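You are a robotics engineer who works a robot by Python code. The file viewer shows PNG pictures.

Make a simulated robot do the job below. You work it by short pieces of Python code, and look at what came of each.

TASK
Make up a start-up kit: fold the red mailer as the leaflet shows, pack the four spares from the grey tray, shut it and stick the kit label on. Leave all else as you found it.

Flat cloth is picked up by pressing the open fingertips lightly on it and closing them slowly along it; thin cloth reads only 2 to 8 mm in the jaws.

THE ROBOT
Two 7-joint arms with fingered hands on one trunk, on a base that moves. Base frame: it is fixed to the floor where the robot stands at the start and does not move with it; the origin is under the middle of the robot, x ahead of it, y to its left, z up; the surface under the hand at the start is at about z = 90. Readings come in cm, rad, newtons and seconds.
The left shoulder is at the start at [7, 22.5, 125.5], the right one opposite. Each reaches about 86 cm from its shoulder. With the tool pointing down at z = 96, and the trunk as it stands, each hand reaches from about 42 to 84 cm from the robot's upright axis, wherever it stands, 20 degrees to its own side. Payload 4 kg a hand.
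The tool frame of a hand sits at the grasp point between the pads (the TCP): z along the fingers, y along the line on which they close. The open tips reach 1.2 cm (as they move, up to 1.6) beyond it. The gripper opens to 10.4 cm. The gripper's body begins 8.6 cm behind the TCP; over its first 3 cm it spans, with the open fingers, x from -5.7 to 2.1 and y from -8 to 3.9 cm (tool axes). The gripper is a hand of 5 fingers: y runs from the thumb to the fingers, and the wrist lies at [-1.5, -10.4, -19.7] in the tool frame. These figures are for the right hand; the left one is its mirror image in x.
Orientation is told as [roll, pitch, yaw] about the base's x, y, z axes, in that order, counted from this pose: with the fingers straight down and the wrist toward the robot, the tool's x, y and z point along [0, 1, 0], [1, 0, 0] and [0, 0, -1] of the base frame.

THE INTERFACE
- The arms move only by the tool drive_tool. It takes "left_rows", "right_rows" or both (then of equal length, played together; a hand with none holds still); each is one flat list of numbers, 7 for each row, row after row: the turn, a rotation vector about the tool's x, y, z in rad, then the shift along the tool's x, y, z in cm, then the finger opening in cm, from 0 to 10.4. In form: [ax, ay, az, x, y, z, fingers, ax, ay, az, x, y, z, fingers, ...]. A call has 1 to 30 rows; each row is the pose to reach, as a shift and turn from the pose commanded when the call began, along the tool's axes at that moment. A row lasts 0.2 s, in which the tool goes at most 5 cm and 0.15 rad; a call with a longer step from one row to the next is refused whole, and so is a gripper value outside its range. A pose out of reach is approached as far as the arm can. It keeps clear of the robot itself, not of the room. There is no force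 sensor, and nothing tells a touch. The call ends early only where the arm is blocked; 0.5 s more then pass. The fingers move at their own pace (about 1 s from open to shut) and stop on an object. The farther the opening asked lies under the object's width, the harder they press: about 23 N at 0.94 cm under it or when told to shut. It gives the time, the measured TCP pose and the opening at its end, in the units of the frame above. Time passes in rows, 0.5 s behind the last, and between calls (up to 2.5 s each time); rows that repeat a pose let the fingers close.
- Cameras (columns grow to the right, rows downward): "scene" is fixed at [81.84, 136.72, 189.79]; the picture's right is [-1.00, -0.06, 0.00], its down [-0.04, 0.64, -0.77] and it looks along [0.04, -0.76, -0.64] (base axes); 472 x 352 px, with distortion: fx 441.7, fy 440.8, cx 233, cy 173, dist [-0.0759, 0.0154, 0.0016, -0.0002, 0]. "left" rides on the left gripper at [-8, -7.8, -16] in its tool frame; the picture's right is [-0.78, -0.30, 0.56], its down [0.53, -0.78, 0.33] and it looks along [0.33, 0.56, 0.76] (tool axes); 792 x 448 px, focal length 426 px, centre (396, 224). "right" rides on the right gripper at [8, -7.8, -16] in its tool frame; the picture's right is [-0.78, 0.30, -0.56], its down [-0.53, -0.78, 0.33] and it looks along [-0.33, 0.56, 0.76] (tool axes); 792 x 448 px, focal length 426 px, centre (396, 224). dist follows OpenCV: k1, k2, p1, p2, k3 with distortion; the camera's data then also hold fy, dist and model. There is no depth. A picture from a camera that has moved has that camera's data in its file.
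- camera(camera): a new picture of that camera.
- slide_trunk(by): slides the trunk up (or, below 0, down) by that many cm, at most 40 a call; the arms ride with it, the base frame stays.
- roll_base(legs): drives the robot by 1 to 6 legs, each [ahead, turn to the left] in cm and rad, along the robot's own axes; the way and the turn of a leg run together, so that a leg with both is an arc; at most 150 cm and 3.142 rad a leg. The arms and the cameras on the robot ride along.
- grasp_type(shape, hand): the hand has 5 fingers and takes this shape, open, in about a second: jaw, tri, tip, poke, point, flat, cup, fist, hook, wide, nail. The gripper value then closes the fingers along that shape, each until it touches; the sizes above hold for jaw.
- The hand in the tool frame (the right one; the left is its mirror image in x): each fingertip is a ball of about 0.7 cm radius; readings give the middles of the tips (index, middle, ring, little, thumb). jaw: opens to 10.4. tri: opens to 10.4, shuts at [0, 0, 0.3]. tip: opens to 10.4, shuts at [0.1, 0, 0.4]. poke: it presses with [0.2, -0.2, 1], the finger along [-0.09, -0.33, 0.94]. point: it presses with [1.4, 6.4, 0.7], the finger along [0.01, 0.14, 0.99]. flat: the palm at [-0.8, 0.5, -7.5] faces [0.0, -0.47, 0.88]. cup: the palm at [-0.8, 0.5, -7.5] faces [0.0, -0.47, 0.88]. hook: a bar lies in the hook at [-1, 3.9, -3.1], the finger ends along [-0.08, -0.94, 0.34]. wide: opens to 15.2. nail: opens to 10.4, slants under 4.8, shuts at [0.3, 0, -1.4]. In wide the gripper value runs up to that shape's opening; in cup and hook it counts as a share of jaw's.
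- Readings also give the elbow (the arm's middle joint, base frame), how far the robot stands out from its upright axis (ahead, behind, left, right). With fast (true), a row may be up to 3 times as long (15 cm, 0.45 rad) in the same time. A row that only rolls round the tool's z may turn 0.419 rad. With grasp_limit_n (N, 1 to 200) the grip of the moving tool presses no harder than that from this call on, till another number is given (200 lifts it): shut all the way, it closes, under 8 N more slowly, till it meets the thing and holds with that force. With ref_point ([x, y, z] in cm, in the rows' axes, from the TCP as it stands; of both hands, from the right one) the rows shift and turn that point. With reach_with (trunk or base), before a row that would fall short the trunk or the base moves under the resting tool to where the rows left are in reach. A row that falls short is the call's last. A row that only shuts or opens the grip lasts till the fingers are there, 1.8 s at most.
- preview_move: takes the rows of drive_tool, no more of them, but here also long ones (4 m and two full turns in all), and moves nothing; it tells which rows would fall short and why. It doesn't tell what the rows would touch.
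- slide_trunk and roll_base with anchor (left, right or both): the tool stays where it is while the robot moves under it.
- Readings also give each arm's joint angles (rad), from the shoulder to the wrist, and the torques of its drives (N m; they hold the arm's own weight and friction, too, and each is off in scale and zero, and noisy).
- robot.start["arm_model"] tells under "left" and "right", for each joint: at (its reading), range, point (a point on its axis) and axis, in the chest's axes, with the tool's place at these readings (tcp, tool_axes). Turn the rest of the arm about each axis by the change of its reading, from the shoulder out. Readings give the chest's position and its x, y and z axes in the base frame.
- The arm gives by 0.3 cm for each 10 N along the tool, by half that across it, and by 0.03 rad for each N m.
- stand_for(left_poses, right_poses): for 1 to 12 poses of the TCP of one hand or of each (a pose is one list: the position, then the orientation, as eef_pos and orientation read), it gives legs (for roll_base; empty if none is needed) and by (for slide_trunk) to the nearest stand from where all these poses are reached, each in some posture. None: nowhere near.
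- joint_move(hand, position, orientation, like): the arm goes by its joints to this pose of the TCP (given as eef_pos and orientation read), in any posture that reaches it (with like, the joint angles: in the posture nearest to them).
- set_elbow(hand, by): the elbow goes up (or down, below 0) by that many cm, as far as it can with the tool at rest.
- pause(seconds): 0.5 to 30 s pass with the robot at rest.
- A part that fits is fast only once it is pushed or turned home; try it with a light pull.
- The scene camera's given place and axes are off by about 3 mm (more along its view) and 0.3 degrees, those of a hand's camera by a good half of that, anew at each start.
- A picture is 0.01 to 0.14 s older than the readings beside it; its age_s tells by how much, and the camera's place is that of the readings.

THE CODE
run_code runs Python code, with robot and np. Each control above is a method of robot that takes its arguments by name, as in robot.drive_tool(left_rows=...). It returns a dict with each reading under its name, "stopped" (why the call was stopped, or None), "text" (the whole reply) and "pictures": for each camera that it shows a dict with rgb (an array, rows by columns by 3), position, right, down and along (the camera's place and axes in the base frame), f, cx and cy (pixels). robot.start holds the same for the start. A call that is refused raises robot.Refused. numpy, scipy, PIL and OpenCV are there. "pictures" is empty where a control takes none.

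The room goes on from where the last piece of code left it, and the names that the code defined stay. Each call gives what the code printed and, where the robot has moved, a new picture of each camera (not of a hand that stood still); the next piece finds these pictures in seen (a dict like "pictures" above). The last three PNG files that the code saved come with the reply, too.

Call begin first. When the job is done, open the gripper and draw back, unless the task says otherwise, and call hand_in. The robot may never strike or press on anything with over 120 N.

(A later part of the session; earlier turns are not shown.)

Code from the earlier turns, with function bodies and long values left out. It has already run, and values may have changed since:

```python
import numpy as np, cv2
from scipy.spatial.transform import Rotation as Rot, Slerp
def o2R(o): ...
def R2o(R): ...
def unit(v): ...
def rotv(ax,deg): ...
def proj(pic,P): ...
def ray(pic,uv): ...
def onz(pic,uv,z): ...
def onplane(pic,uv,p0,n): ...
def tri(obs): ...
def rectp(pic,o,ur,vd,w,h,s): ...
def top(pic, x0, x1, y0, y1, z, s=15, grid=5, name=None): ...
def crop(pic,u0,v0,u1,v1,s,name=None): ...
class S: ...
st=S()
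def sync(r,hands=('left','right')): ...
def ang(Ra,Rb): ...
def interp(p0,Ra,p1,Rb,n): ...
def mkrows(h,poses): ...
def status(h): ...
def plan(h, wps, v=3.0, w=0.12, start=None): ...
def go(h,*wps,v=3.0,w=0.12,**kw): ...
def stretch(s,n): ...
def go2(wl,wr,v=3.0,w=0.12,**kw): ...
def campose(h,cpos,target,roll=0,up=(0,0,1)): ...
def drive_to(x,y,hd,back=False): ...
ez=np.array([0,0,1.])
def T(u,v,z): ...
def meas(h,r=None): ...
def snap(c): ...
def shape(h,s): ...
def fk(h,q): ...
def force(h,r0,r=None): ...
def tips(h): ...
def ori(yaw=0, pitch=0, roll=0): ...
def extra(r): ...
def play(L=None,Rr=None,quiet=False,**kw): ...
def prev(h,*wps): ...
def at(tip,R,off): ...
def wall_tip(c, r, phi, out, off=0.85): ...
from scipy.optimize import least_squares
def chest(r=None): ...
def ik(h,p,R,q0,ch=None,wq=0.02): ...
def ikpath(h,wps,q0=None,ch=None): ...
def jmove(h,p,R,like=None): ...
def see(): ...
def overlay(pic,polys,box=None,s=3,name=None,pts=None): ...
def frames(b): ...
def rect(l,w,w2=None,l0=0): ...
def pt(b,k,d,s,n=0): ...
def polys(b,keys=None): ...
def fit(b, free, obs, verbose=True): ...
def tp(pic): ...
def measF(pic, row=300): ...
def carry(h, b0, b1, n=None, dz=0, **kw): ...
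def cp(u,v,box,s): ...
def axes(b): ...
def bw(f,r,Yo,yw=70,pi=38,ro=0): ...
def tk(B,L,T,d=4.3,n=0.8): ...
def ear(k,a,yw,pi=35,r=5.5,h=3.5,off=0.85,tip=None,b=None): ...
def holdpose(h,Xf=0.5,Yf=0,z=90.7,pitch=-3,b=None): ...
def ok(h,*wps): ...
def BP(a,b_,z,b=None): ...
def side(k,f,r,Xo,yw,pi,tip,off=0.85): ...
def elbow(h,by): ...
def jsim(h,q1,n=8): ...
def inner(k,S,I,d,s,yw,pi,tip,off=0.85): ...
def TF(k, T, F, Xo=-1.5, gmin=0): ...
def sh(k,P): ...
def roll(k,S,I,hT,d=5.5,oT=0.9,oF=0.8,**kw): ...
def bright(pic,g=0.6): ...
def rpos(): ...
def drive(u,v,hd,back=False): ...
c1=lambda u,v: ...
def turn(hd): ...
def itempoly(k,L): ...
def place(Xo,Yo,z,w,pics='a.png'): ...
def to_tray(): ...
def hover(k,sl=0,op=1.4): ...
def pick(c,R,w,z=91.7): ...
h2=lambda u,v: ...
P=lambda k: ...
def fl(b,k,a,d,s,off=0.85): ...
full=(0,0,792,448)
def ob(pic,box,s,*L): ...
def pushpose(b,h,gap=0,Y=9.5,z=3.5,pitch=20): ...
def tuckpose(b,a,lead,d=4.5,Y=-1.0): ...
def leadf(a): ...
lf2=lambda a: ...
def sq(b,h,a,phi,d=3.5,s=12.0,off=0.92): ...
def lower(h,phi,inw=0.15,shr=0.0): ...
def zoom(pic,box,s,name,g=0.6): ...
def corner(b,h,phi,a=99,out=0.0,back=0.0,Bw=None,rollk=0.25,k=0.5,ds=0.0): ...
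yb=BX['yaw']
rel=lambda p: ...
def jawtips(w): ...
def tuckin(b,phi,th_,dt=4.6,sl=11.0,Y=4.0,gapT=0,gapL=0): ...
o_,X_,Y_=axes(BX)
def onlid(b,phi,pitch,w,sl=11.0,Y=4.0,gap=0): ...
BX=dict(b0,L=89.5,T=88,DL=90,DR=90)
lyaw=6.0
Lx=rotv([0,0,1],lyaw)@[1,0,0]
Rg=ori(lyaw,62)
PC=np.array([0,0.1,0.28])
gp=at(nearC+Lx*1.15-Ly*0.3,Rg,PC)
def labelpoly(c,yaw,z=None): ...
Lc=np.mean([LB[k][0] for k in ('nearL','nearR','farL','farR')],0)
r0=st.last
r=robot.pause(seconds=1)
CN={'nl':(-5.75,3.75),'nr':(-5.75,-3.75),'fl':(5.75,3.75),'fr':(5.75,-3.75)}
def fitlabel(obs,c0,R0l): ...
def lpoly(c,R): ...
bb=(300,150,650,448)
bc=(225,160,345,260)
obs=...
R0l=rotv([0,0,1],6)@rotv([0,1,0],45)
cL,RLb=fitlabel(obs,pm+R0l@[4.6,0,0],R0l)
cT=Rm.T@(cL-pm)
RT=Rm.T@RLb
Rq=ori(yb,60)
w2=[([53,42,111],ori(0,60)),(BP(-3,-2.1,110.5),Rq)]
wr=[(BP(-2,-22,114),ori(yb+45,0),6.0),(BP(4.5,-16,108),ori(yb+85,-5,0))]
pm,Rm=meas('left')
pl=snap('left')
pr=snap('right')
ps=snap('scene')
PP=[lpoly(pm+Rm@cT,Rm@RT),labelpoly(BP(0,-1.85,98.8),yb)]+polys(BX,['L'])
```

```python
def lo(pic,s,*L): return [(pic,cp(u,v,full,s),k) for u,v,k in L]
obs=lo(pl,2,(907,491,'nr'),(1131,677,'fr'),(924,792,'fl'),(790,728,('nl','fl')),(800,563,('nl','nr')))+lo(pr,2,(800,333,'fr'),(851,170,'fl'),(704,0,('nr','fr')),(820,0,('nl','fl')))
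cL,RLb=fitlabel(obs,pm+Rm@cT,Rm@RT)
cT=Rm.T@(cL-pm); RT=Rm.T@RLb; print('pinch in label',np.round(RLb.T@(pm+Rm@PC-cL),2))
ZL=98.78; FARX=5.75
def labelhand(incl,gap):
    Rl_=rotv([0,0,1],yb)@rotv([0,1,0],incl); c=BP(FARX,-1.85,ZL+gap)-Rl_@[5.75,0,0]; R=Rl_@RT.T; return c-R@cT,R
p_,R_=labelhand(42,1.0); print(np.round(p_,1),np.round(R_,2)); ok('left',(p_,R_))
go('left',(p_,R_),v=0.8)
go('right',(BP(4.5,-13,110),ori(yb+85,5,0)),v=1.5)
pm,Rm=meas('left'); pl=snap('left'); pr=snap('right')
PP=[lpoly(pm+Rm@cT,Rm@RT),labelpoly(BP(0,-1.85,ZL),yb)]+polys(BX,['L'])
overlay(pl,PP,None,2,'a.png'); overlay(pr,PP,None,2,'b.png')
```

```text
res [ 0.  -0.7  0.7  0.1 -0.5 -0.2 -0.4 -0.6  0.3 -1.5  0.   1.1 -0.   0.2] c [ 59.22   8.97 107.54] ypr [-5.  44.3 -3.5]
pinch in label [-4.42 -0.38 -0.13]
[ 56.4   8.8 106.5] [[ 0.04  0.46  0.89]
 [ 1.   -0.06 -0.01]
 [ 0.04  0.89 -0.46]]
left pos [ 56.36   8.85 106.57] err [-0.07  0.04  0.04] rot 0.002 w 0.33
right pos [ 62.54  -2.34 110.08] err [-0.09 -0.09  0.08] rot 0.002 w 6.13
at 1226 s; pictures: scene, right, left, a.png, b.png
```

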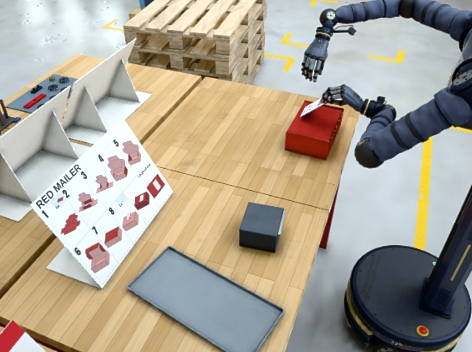

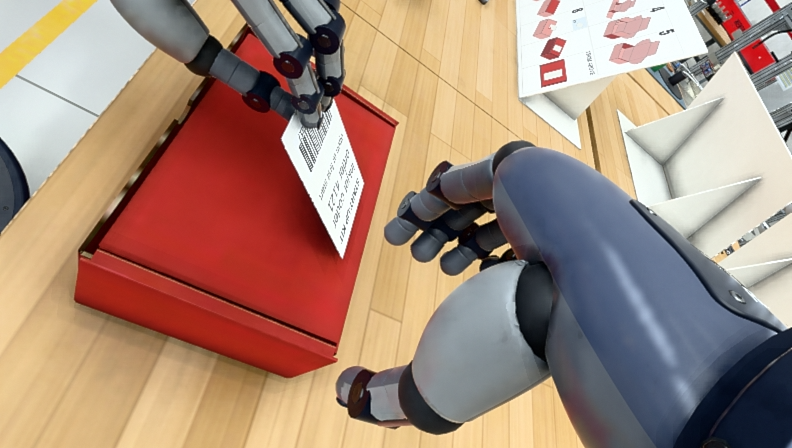

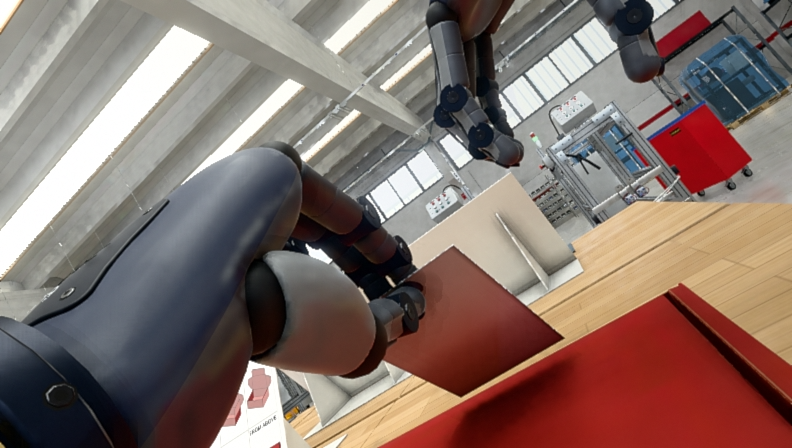

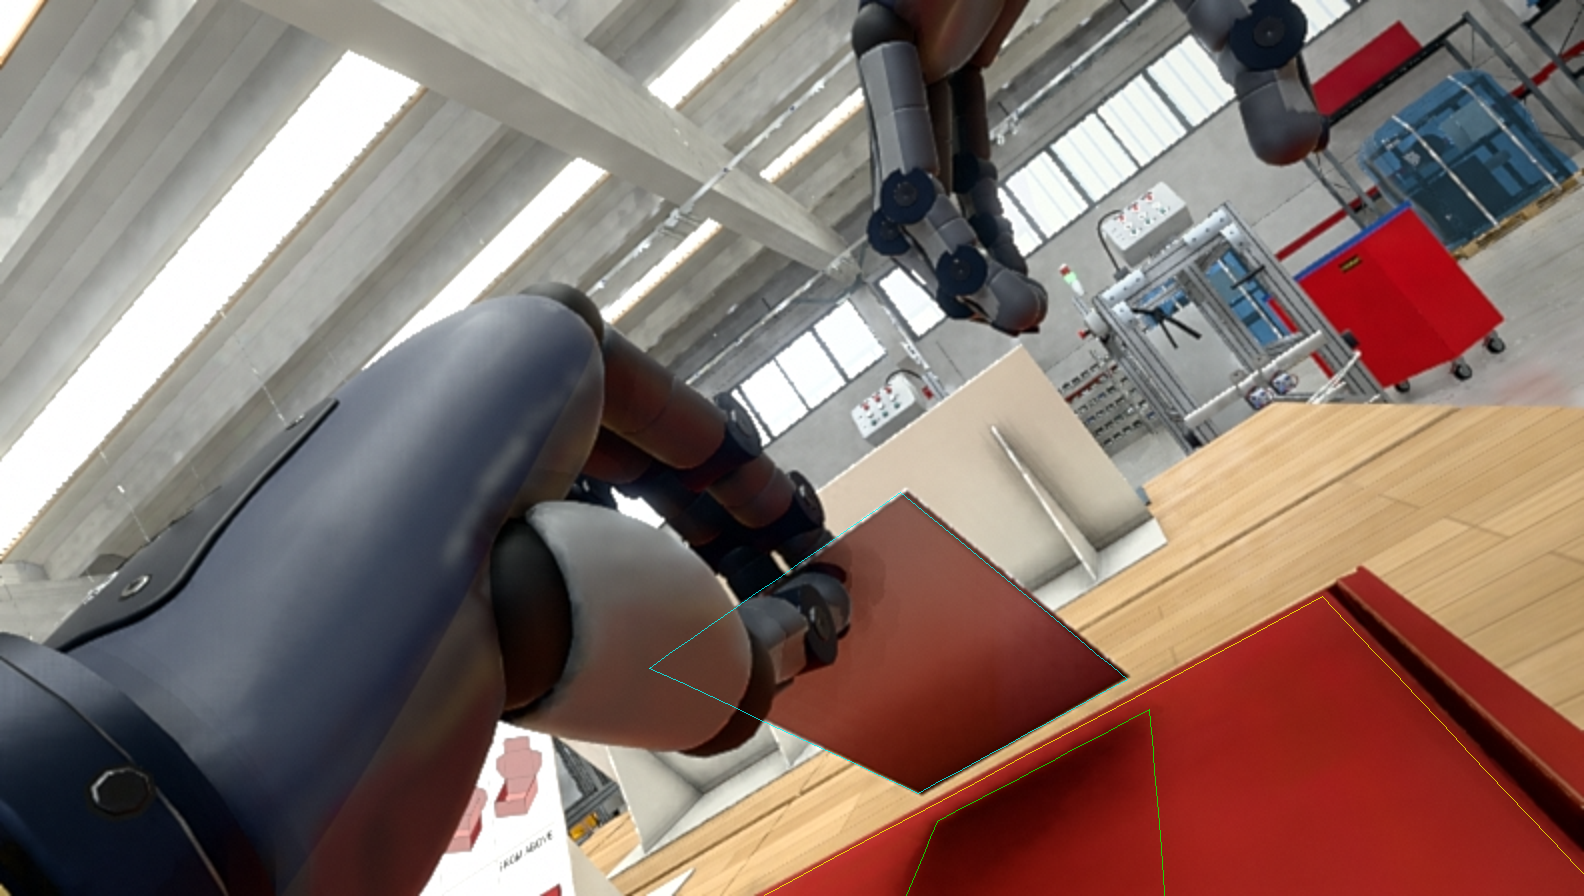

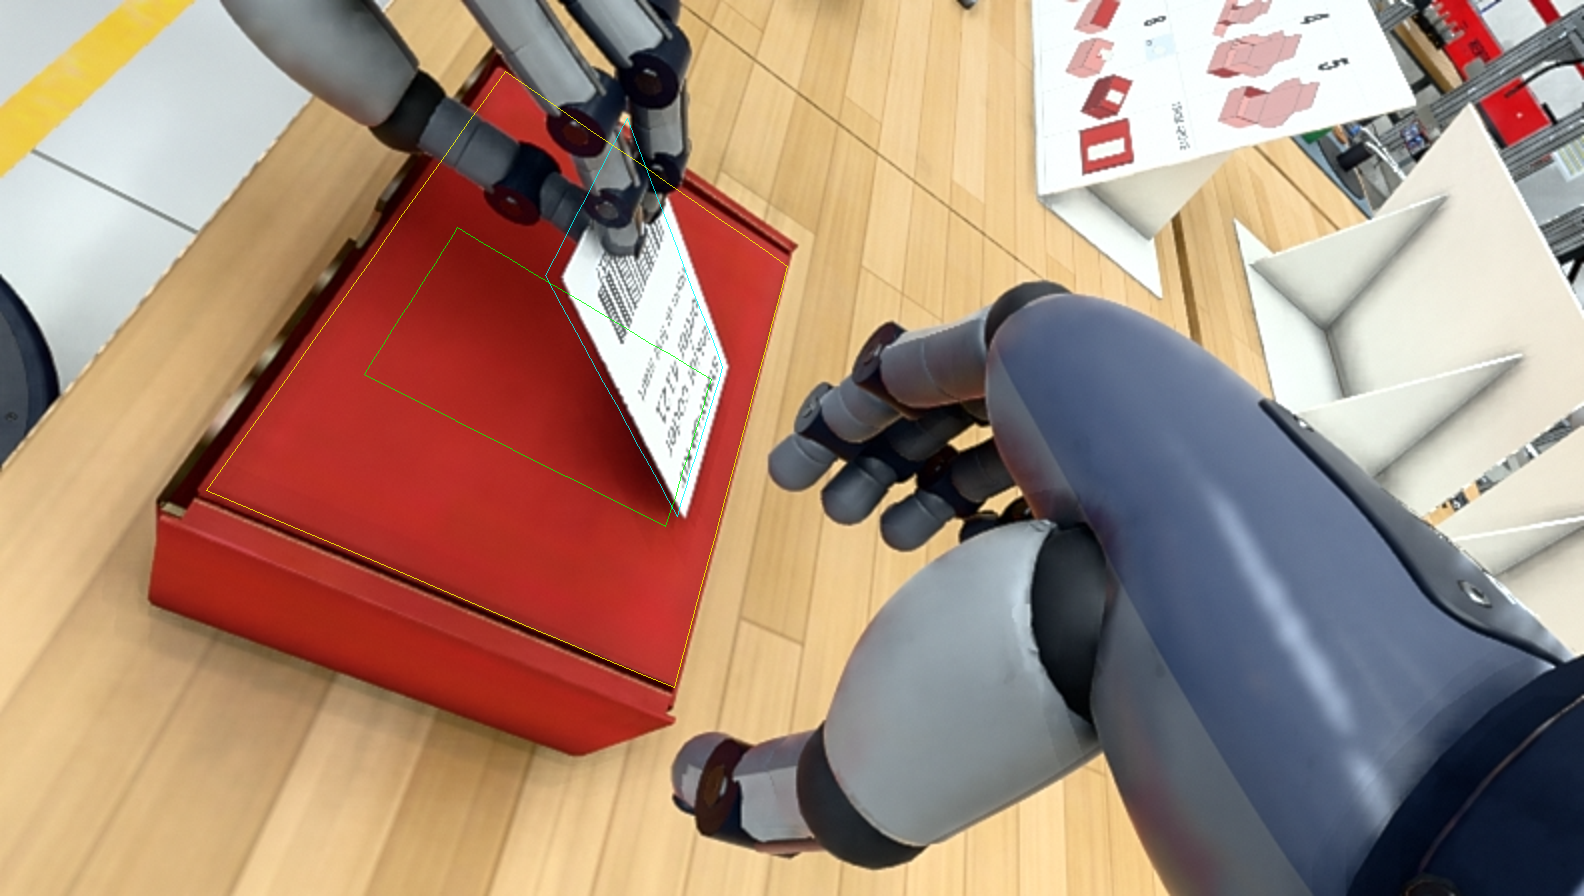

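```python
Rh0=st.cmd['left'][1]; pinL=RT.T@(PC-cT)
def laypose(incl,dp=0,gap=0):
    Rl_=rotv([0,0,1],yb)@rotv([0,1,0],incl); pinch=BP(FARX-0.1,-1.85,ZL+gap)+Rl_@(pinL-[5.75,0,0]); R=rotv(Y_,dp)@Rh0
    return pinch-R@PC,R
print(np.round(laypose(42,0,1)[0]-st.cmd['left'][0],2))
w_=[laypose(42,0,0.4),laypose(42,0,0)]+[laypose(a,(42-a)*0.17) for a in (38,34,29,24)]
ok('left',w_[-1],laypose(11.5,5.5))
r0=st.last; go('left',*w_,v=0.35); print(np.round(force('left',r0),1),st.last['left_fingertips'])
pl=snap('left'); pr=snap('right')
Rl_=rotv([0,0,1],yb)@rotv([0,1,0],24); PP=[lpoly(BP(FARX,-1.85,ZL)-Rl_@[5.75,0,0],Rl_),labelpoly(BP(0,-1.85,ZL),yb)]+polys(BX,['L'])
overlay(pl,PP,(300,150,792,448),3,'a.png'); overlay(pr,PP,(50,0,450,400),3,'b.png')
```

```text
[-0.1  0.   0. ]
left pos [ 54.64   8.98 102.92] err [0.01 0.08 0.06] rot 0.005 w 0.29
[1.2 0.1 1.4] [[-0.55, 0.74, 0.37], [1.07, 0.88, 0.45], [2.82, 0.8, 0.11], [4.16, 0.61, -1.18], [-0.02, -0.31, 0.07]]
at 1230 s; pictures: scene, left, a.png, b.png
```

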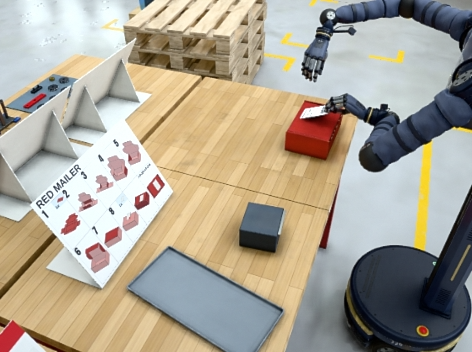

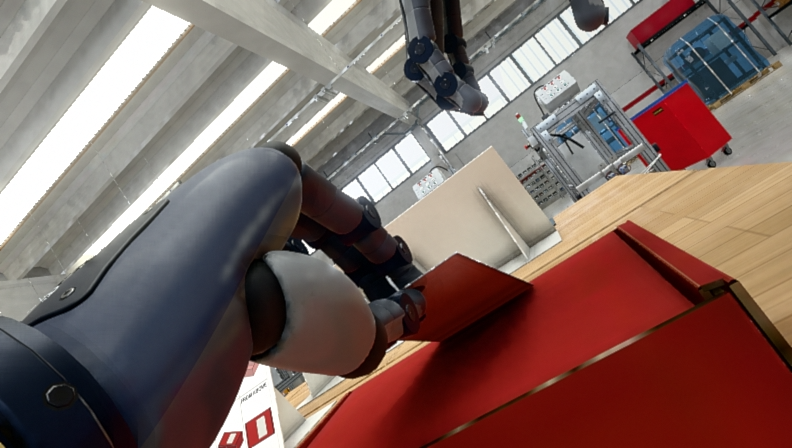

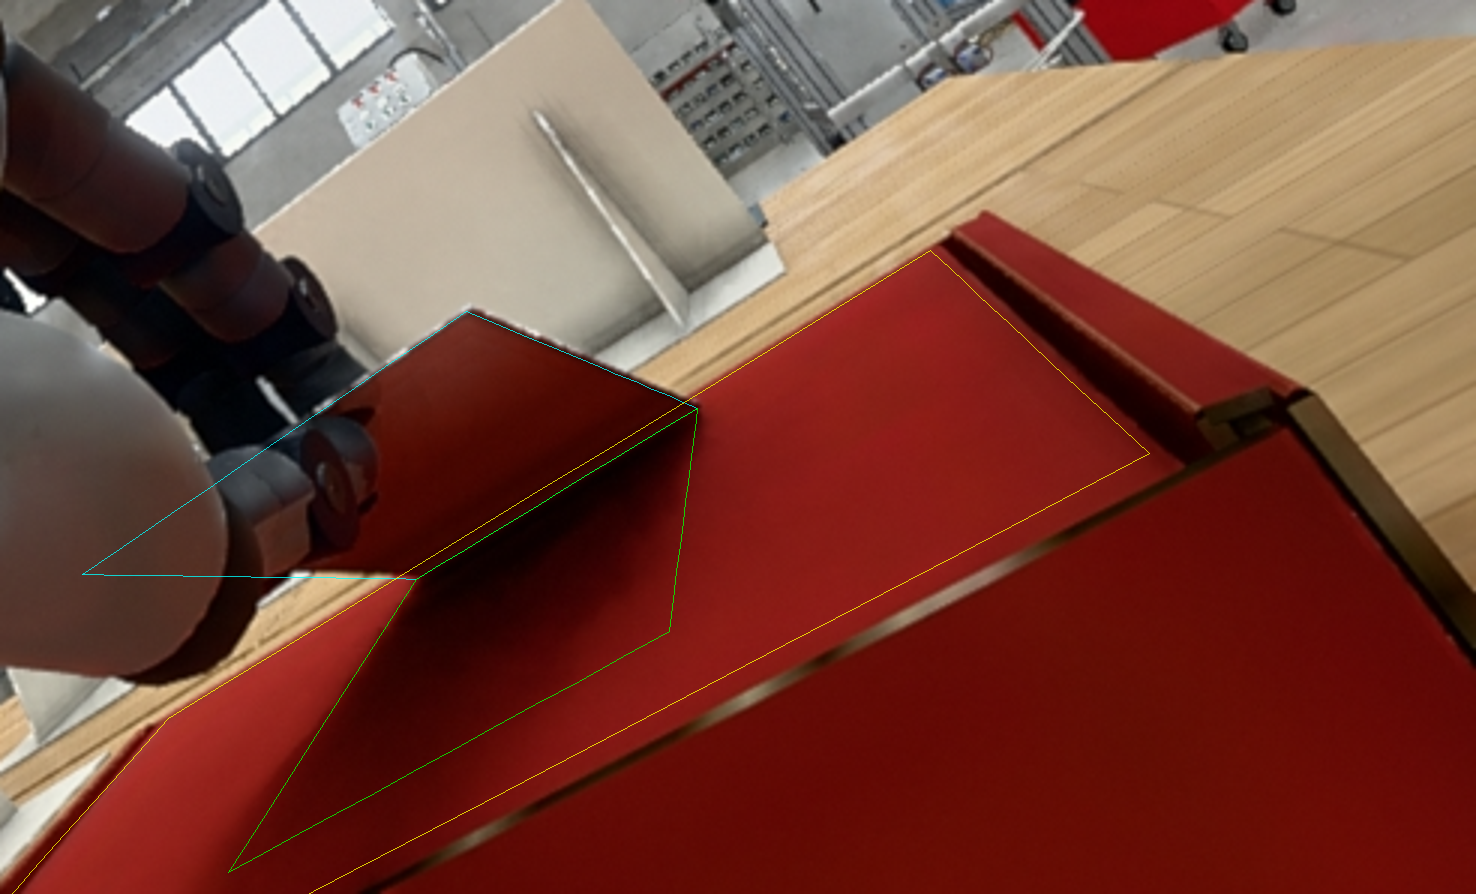

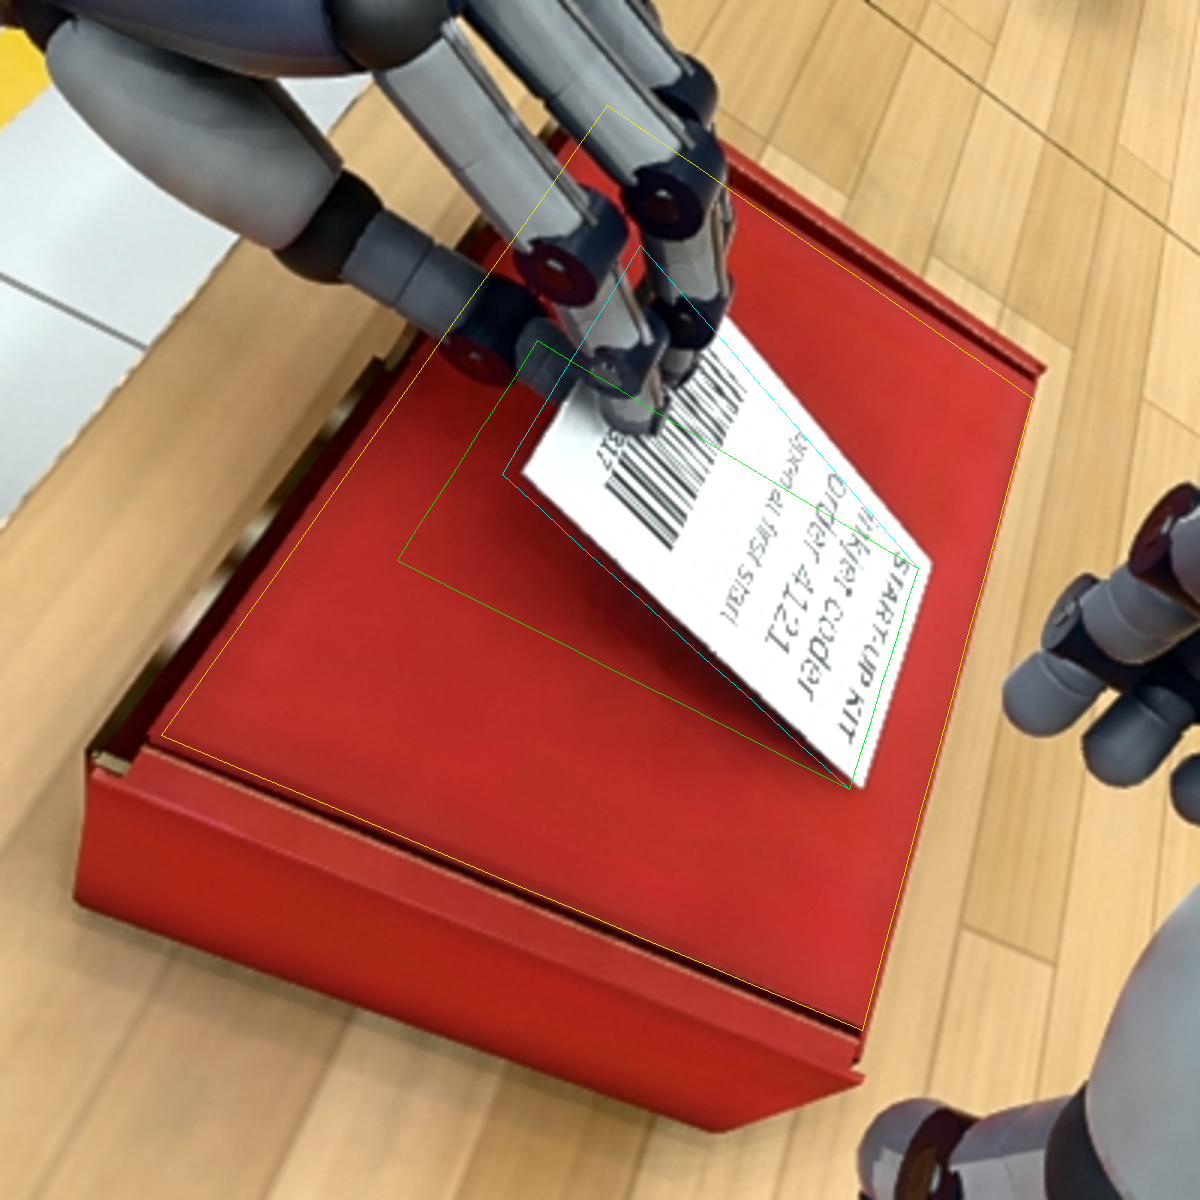

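```python
go('left',*[laypose(a,(42-a)*0.17) for a in (20,16,12)],v=0.35); print(np.round(force('left',r0),1),np.round(tips('left'),2)[4])
RI=ori(yb+85,-9,0); RI=RI@rotv([0,1,0],-5)
tiR=np.array(st.last['right_fingertips'][0]); 
print('rel heights',np.round([(RI@np.array(t))[2]-(RI@tiR)[2] for t in st.last['right_fingertips']],2))
def rtip(X,Y,z): return at(BP(X,Y,z),RI,tiR),RI
ok('right',rtip(4.5,-2.3,104),rtip(4.5,-2.3,99.4))
go('right',rtip(4.5,-3,104),rtip(4.5,-2.3,100.6),v=1.0)
pl=snap('left'); pr=snap('right')
Rl_=rotv([0,0,1],yb)@rotv([0,1,0],12); PP=[lpoly(BP(FARX,-1.85,ZL)-Rl_@[5.75,0,0],Rl_),labelpoly(BP(0,-1.85,ZL),yb)]+polys(BX,['L'])
overlay(pl,PP,(300,150,792,448),3,'a.png',pts=tips('right')); overlay(pr,PP,(0,0,500,400),3,'b.png')
```

```text
left pos [ 53.91   9.09 100.88] err [-0.09  0.17  0.04] rot 0.007 w 0.29
[ 2.9 -1.   1.1] [ 53.84   9.08 100.5 ]
rel heights [0.   0.08 0.71 1.98 1.37]
right pos [ 63.15   4.8  101.67] err [-0.07 -0.03  0.04] rot 0.002 w 6.13
at 1235 s; pictures: scene, right, left, a.png, b.png
```

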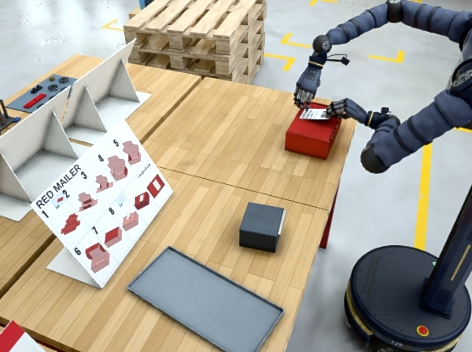

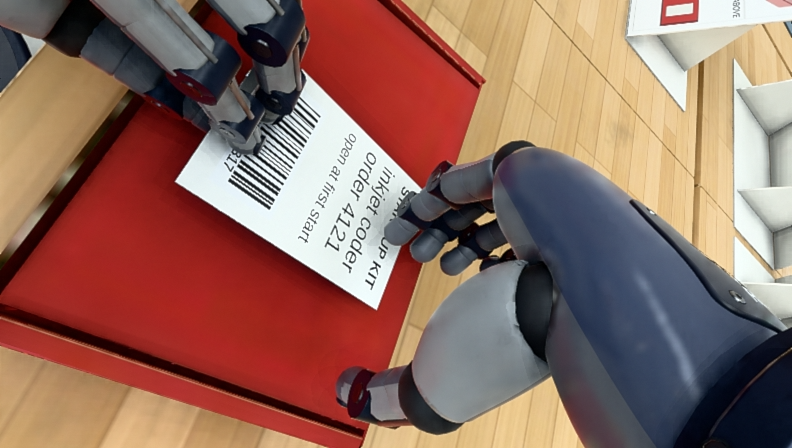

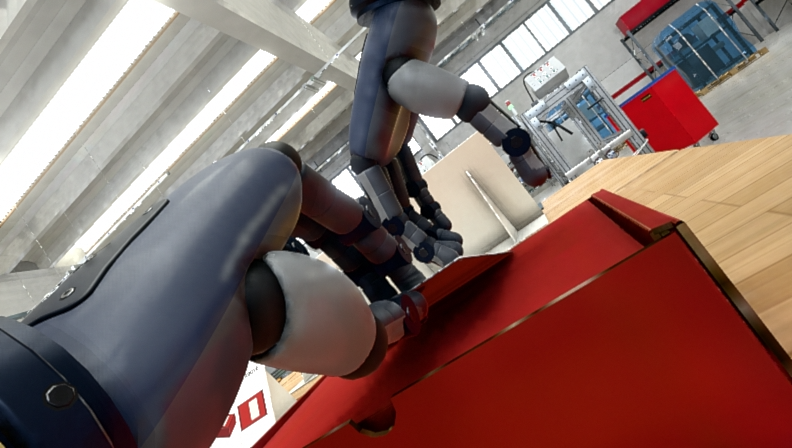

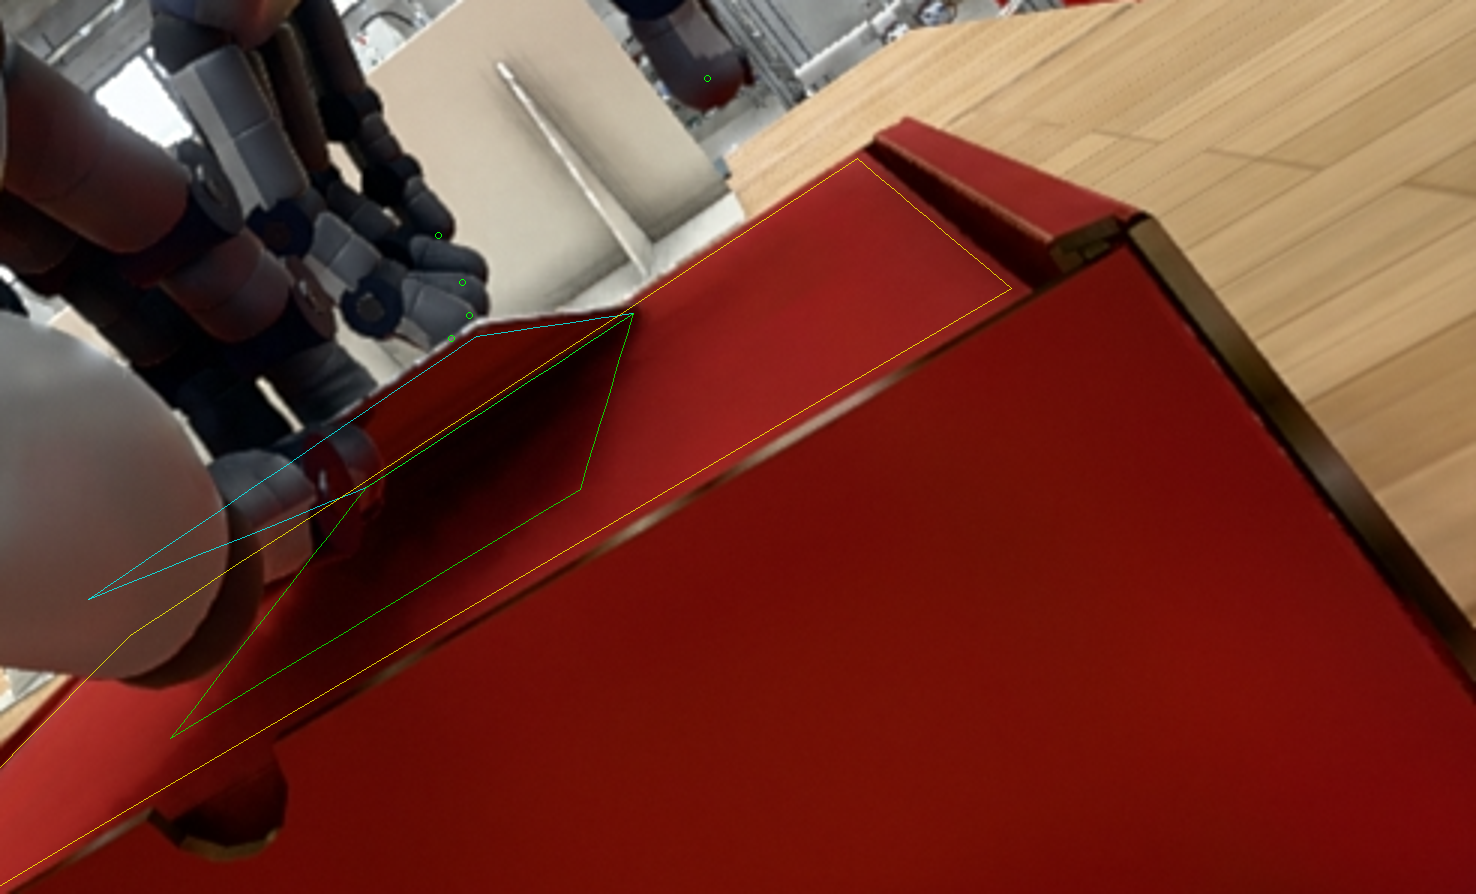

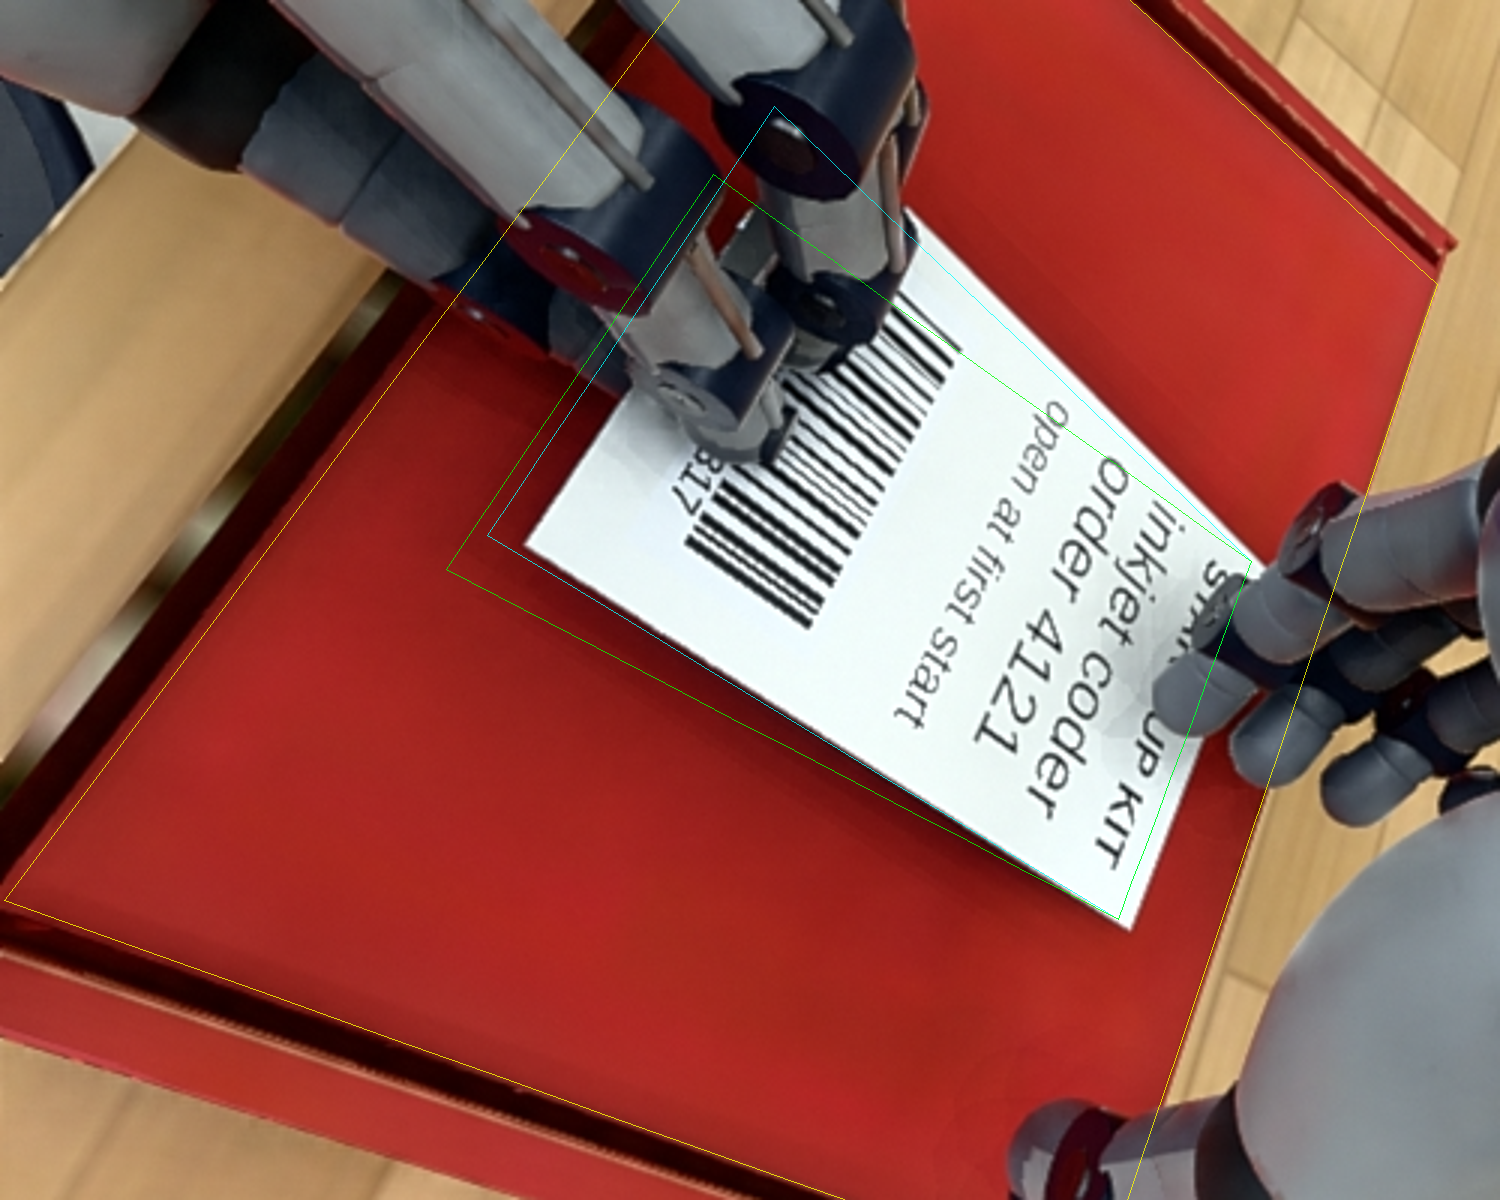

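```python
p_,R_=laypose(10.5,5.3); go('left',(p_-X_*0.35,R_),v=0.2); print(np.round(force('left',r0),1),np.round(tips('left'),2)[4])
pr=snap('right')
Rl_=rotv([0,0,1],yb)@rotv([0,1,0],10.5); PP=[lpoly(BP(FARX,-1.85,ZL)-Rl_@[5.75,0,0],Rl_),labelpoly(BP(0,-1.85,ZL),yb)]+polys(BX,['L'])
overlay(pr,PP,(0,0,500,400),3,'a.png')
```

```text
left pos [ 53.63   8.89 100.59] err [ 0.02 -0.05  0.02] rot 0.007 w 0.36
[ 4.4 -0.8  0.5] [ 53.56   8.88 100.21]
at 1236 s; pictures: scene, left, a.png
```

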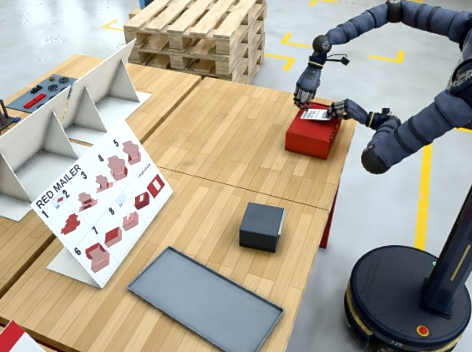

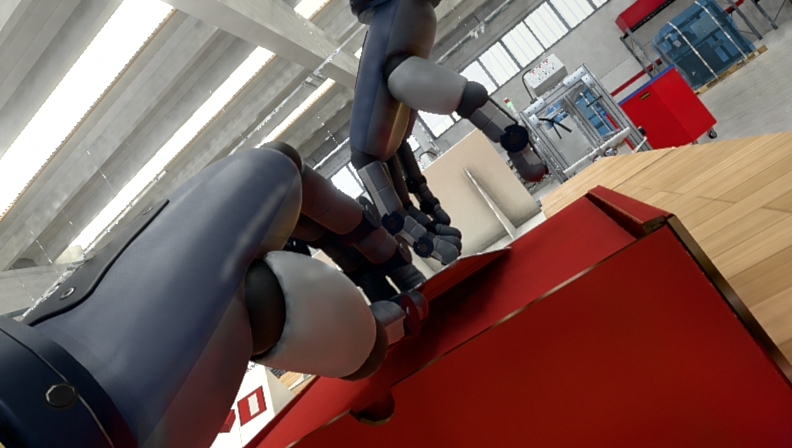

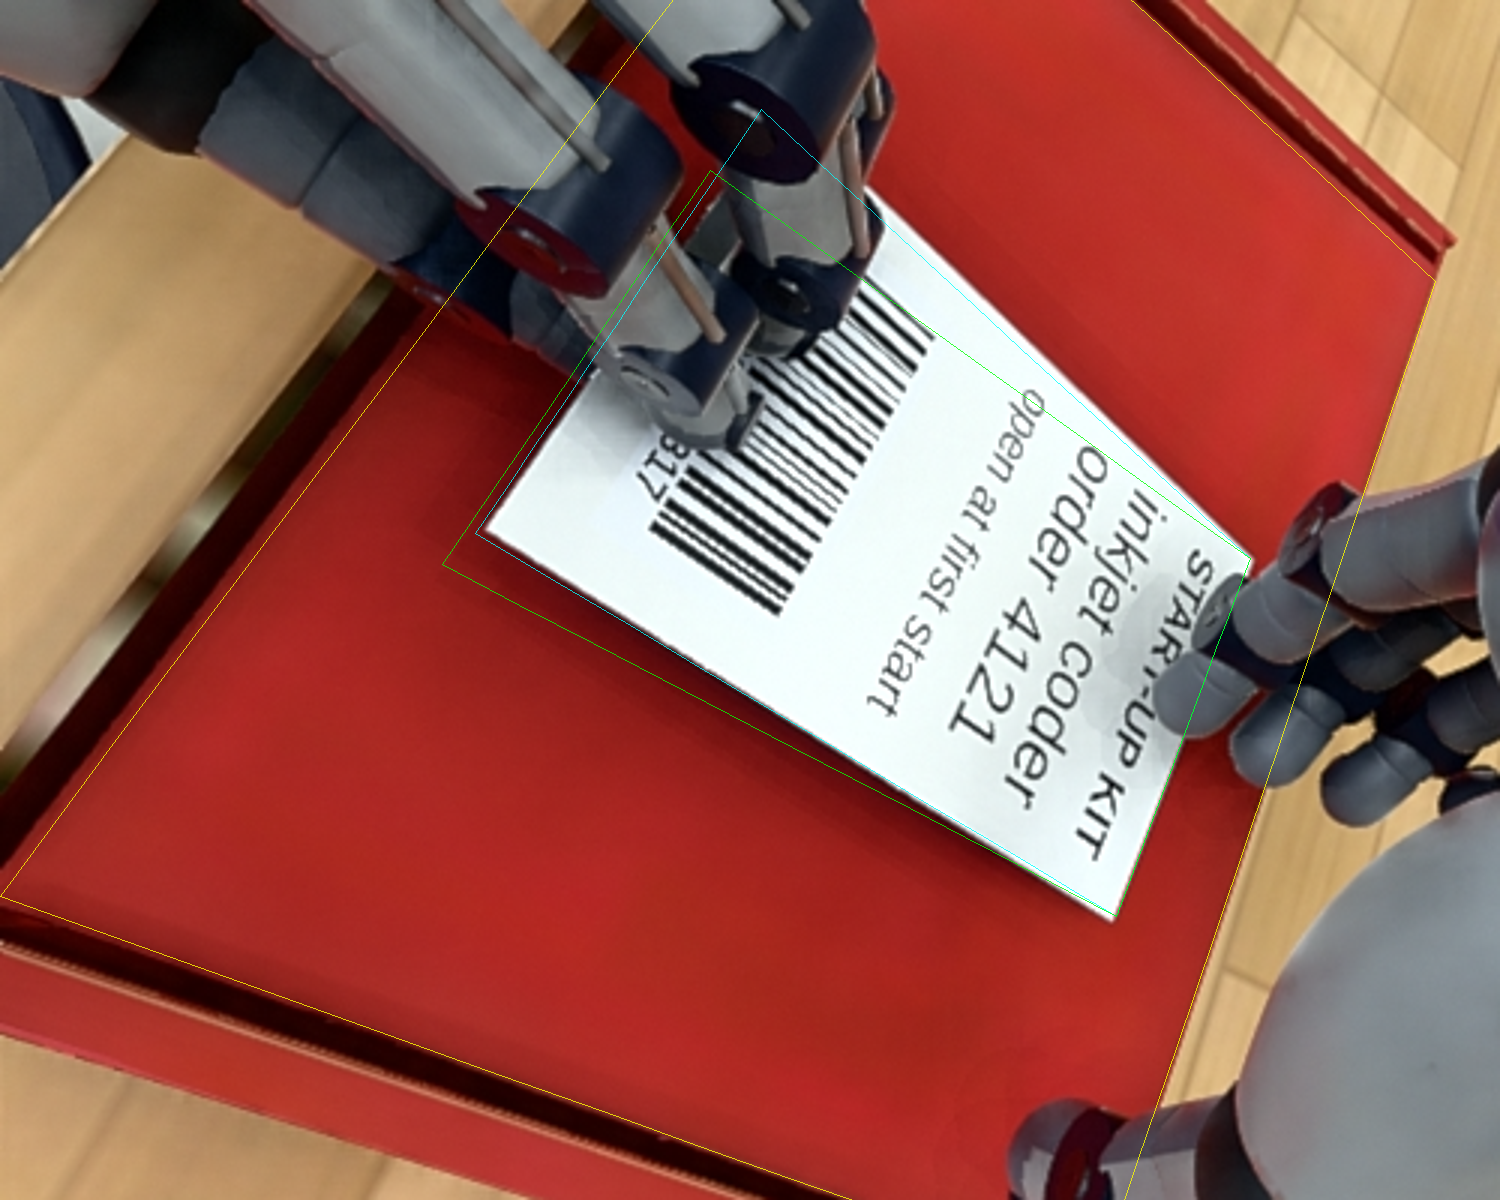

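```python
import inspect
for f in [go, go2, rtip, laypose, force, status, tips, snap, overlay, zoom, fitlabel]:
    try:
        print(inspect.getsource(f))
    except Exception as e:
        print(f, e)
print(status('left')); print(status('right'))
print(tips('left')); print(tips('right'))
```

```text
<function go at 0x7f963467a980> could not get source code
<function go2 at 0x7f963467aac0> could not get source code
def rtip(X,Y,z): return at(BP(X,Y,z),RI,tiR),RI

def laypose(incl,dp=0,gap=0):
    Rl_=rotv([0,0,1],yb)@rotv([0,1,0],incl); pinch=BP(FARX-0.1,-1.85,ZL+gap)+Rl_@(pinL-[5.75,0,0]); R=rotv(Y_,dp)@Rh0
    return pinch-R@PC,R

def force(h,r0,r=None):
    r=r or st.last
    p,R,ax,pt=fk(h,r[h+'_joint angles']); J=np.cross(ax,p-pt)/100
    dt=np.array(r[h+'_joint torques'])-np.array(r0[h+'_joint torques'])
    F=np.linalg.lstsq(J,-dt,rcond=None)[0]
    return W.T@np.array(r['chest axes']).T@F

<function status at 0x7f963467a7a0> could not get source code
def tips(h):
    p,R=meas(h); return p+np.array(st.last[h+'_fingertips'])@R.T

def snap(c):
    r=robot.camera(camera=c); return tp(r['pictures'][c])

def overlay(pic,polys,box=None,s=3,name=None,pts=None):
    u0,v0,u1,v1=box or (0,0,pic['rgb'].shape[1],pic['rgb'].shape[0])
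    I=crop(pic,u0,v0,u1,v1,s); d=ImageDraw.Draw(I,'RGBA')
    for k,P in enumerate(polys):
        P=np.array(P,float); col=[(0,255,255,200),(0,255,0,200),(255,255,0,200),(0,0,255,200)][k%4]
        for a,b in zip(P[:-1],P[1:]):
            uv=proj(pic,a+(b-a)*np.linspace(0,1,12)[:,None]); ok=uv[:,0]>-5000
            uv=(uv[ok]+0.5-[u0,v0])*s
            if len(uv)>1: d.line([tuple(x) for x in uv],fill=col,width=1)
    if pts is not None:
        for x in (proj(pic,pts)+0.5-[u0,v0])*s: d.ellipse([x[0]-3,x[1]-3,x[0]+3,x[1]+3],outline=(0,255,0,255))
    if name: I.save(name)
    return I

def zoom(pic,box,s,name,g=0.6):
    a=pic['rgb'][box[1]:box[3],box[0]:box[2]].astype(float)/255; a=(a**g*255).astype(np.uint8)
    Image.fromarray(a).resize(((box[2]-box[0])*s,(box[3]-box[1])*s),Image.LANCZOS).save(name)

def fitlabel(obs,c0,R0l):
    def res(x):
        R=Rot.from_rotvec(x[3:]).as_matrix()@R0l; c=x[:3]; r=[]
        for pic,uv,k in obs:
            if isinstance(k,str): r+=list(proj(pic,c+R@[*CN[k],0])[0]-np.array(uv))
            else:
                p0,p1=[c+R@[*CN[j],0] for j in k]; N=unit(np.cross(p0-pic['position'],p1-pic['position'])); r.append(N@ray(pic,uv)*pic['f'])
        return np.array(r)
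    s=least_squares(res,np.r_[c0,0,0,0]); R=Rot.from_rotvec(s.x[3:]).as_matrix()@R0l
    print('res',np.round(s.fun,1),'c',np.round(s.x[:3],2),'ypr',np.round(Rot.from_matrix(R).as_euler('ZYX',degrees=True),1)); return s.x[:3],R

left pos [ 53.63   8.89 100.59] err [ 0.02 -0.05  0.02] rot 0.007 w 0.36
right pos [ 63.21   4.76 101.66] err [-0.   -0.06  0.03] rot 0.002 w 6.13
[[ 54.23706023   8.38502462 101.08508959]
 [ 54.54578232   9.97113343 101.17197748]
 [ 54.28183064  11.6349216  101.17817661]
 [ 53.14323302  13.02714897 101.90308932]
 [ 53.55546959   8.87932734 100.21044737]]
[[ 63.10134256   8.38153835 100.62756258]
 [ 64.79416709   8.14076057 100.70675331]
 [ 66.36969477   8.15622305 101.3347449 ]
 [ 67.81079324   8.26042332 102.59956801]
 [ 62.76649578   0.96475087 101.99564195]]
at 1236 s; pictures: none, as the robot has not moved
```

```python
ps={c:snap(c) for c in ['left','right','scene']}
for c in ['left','right']:
    overlay(ps[c],polys(BX,['L']),None,2,f'{c}_now.png')
zoom(ps['scene'],(200,80,400,250),5,'scene_now.png',g=0.8)
print(RI, tiR, PC, pinL)
```

```text
[[-0.98928723  0.13029345  0.06583613]
 [ 0.11790058  0.97905662 -0.16597463]
 [-0.08608271 -0.15643447 -0.98392989]] [0.62 3.69 0.41] [0.   0.1  0.28] [-4.42360015 -0.37918205 -0.1302297 ]
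at 1236 s; pictures: left_now.png, right_now.png, scene_now.png
```

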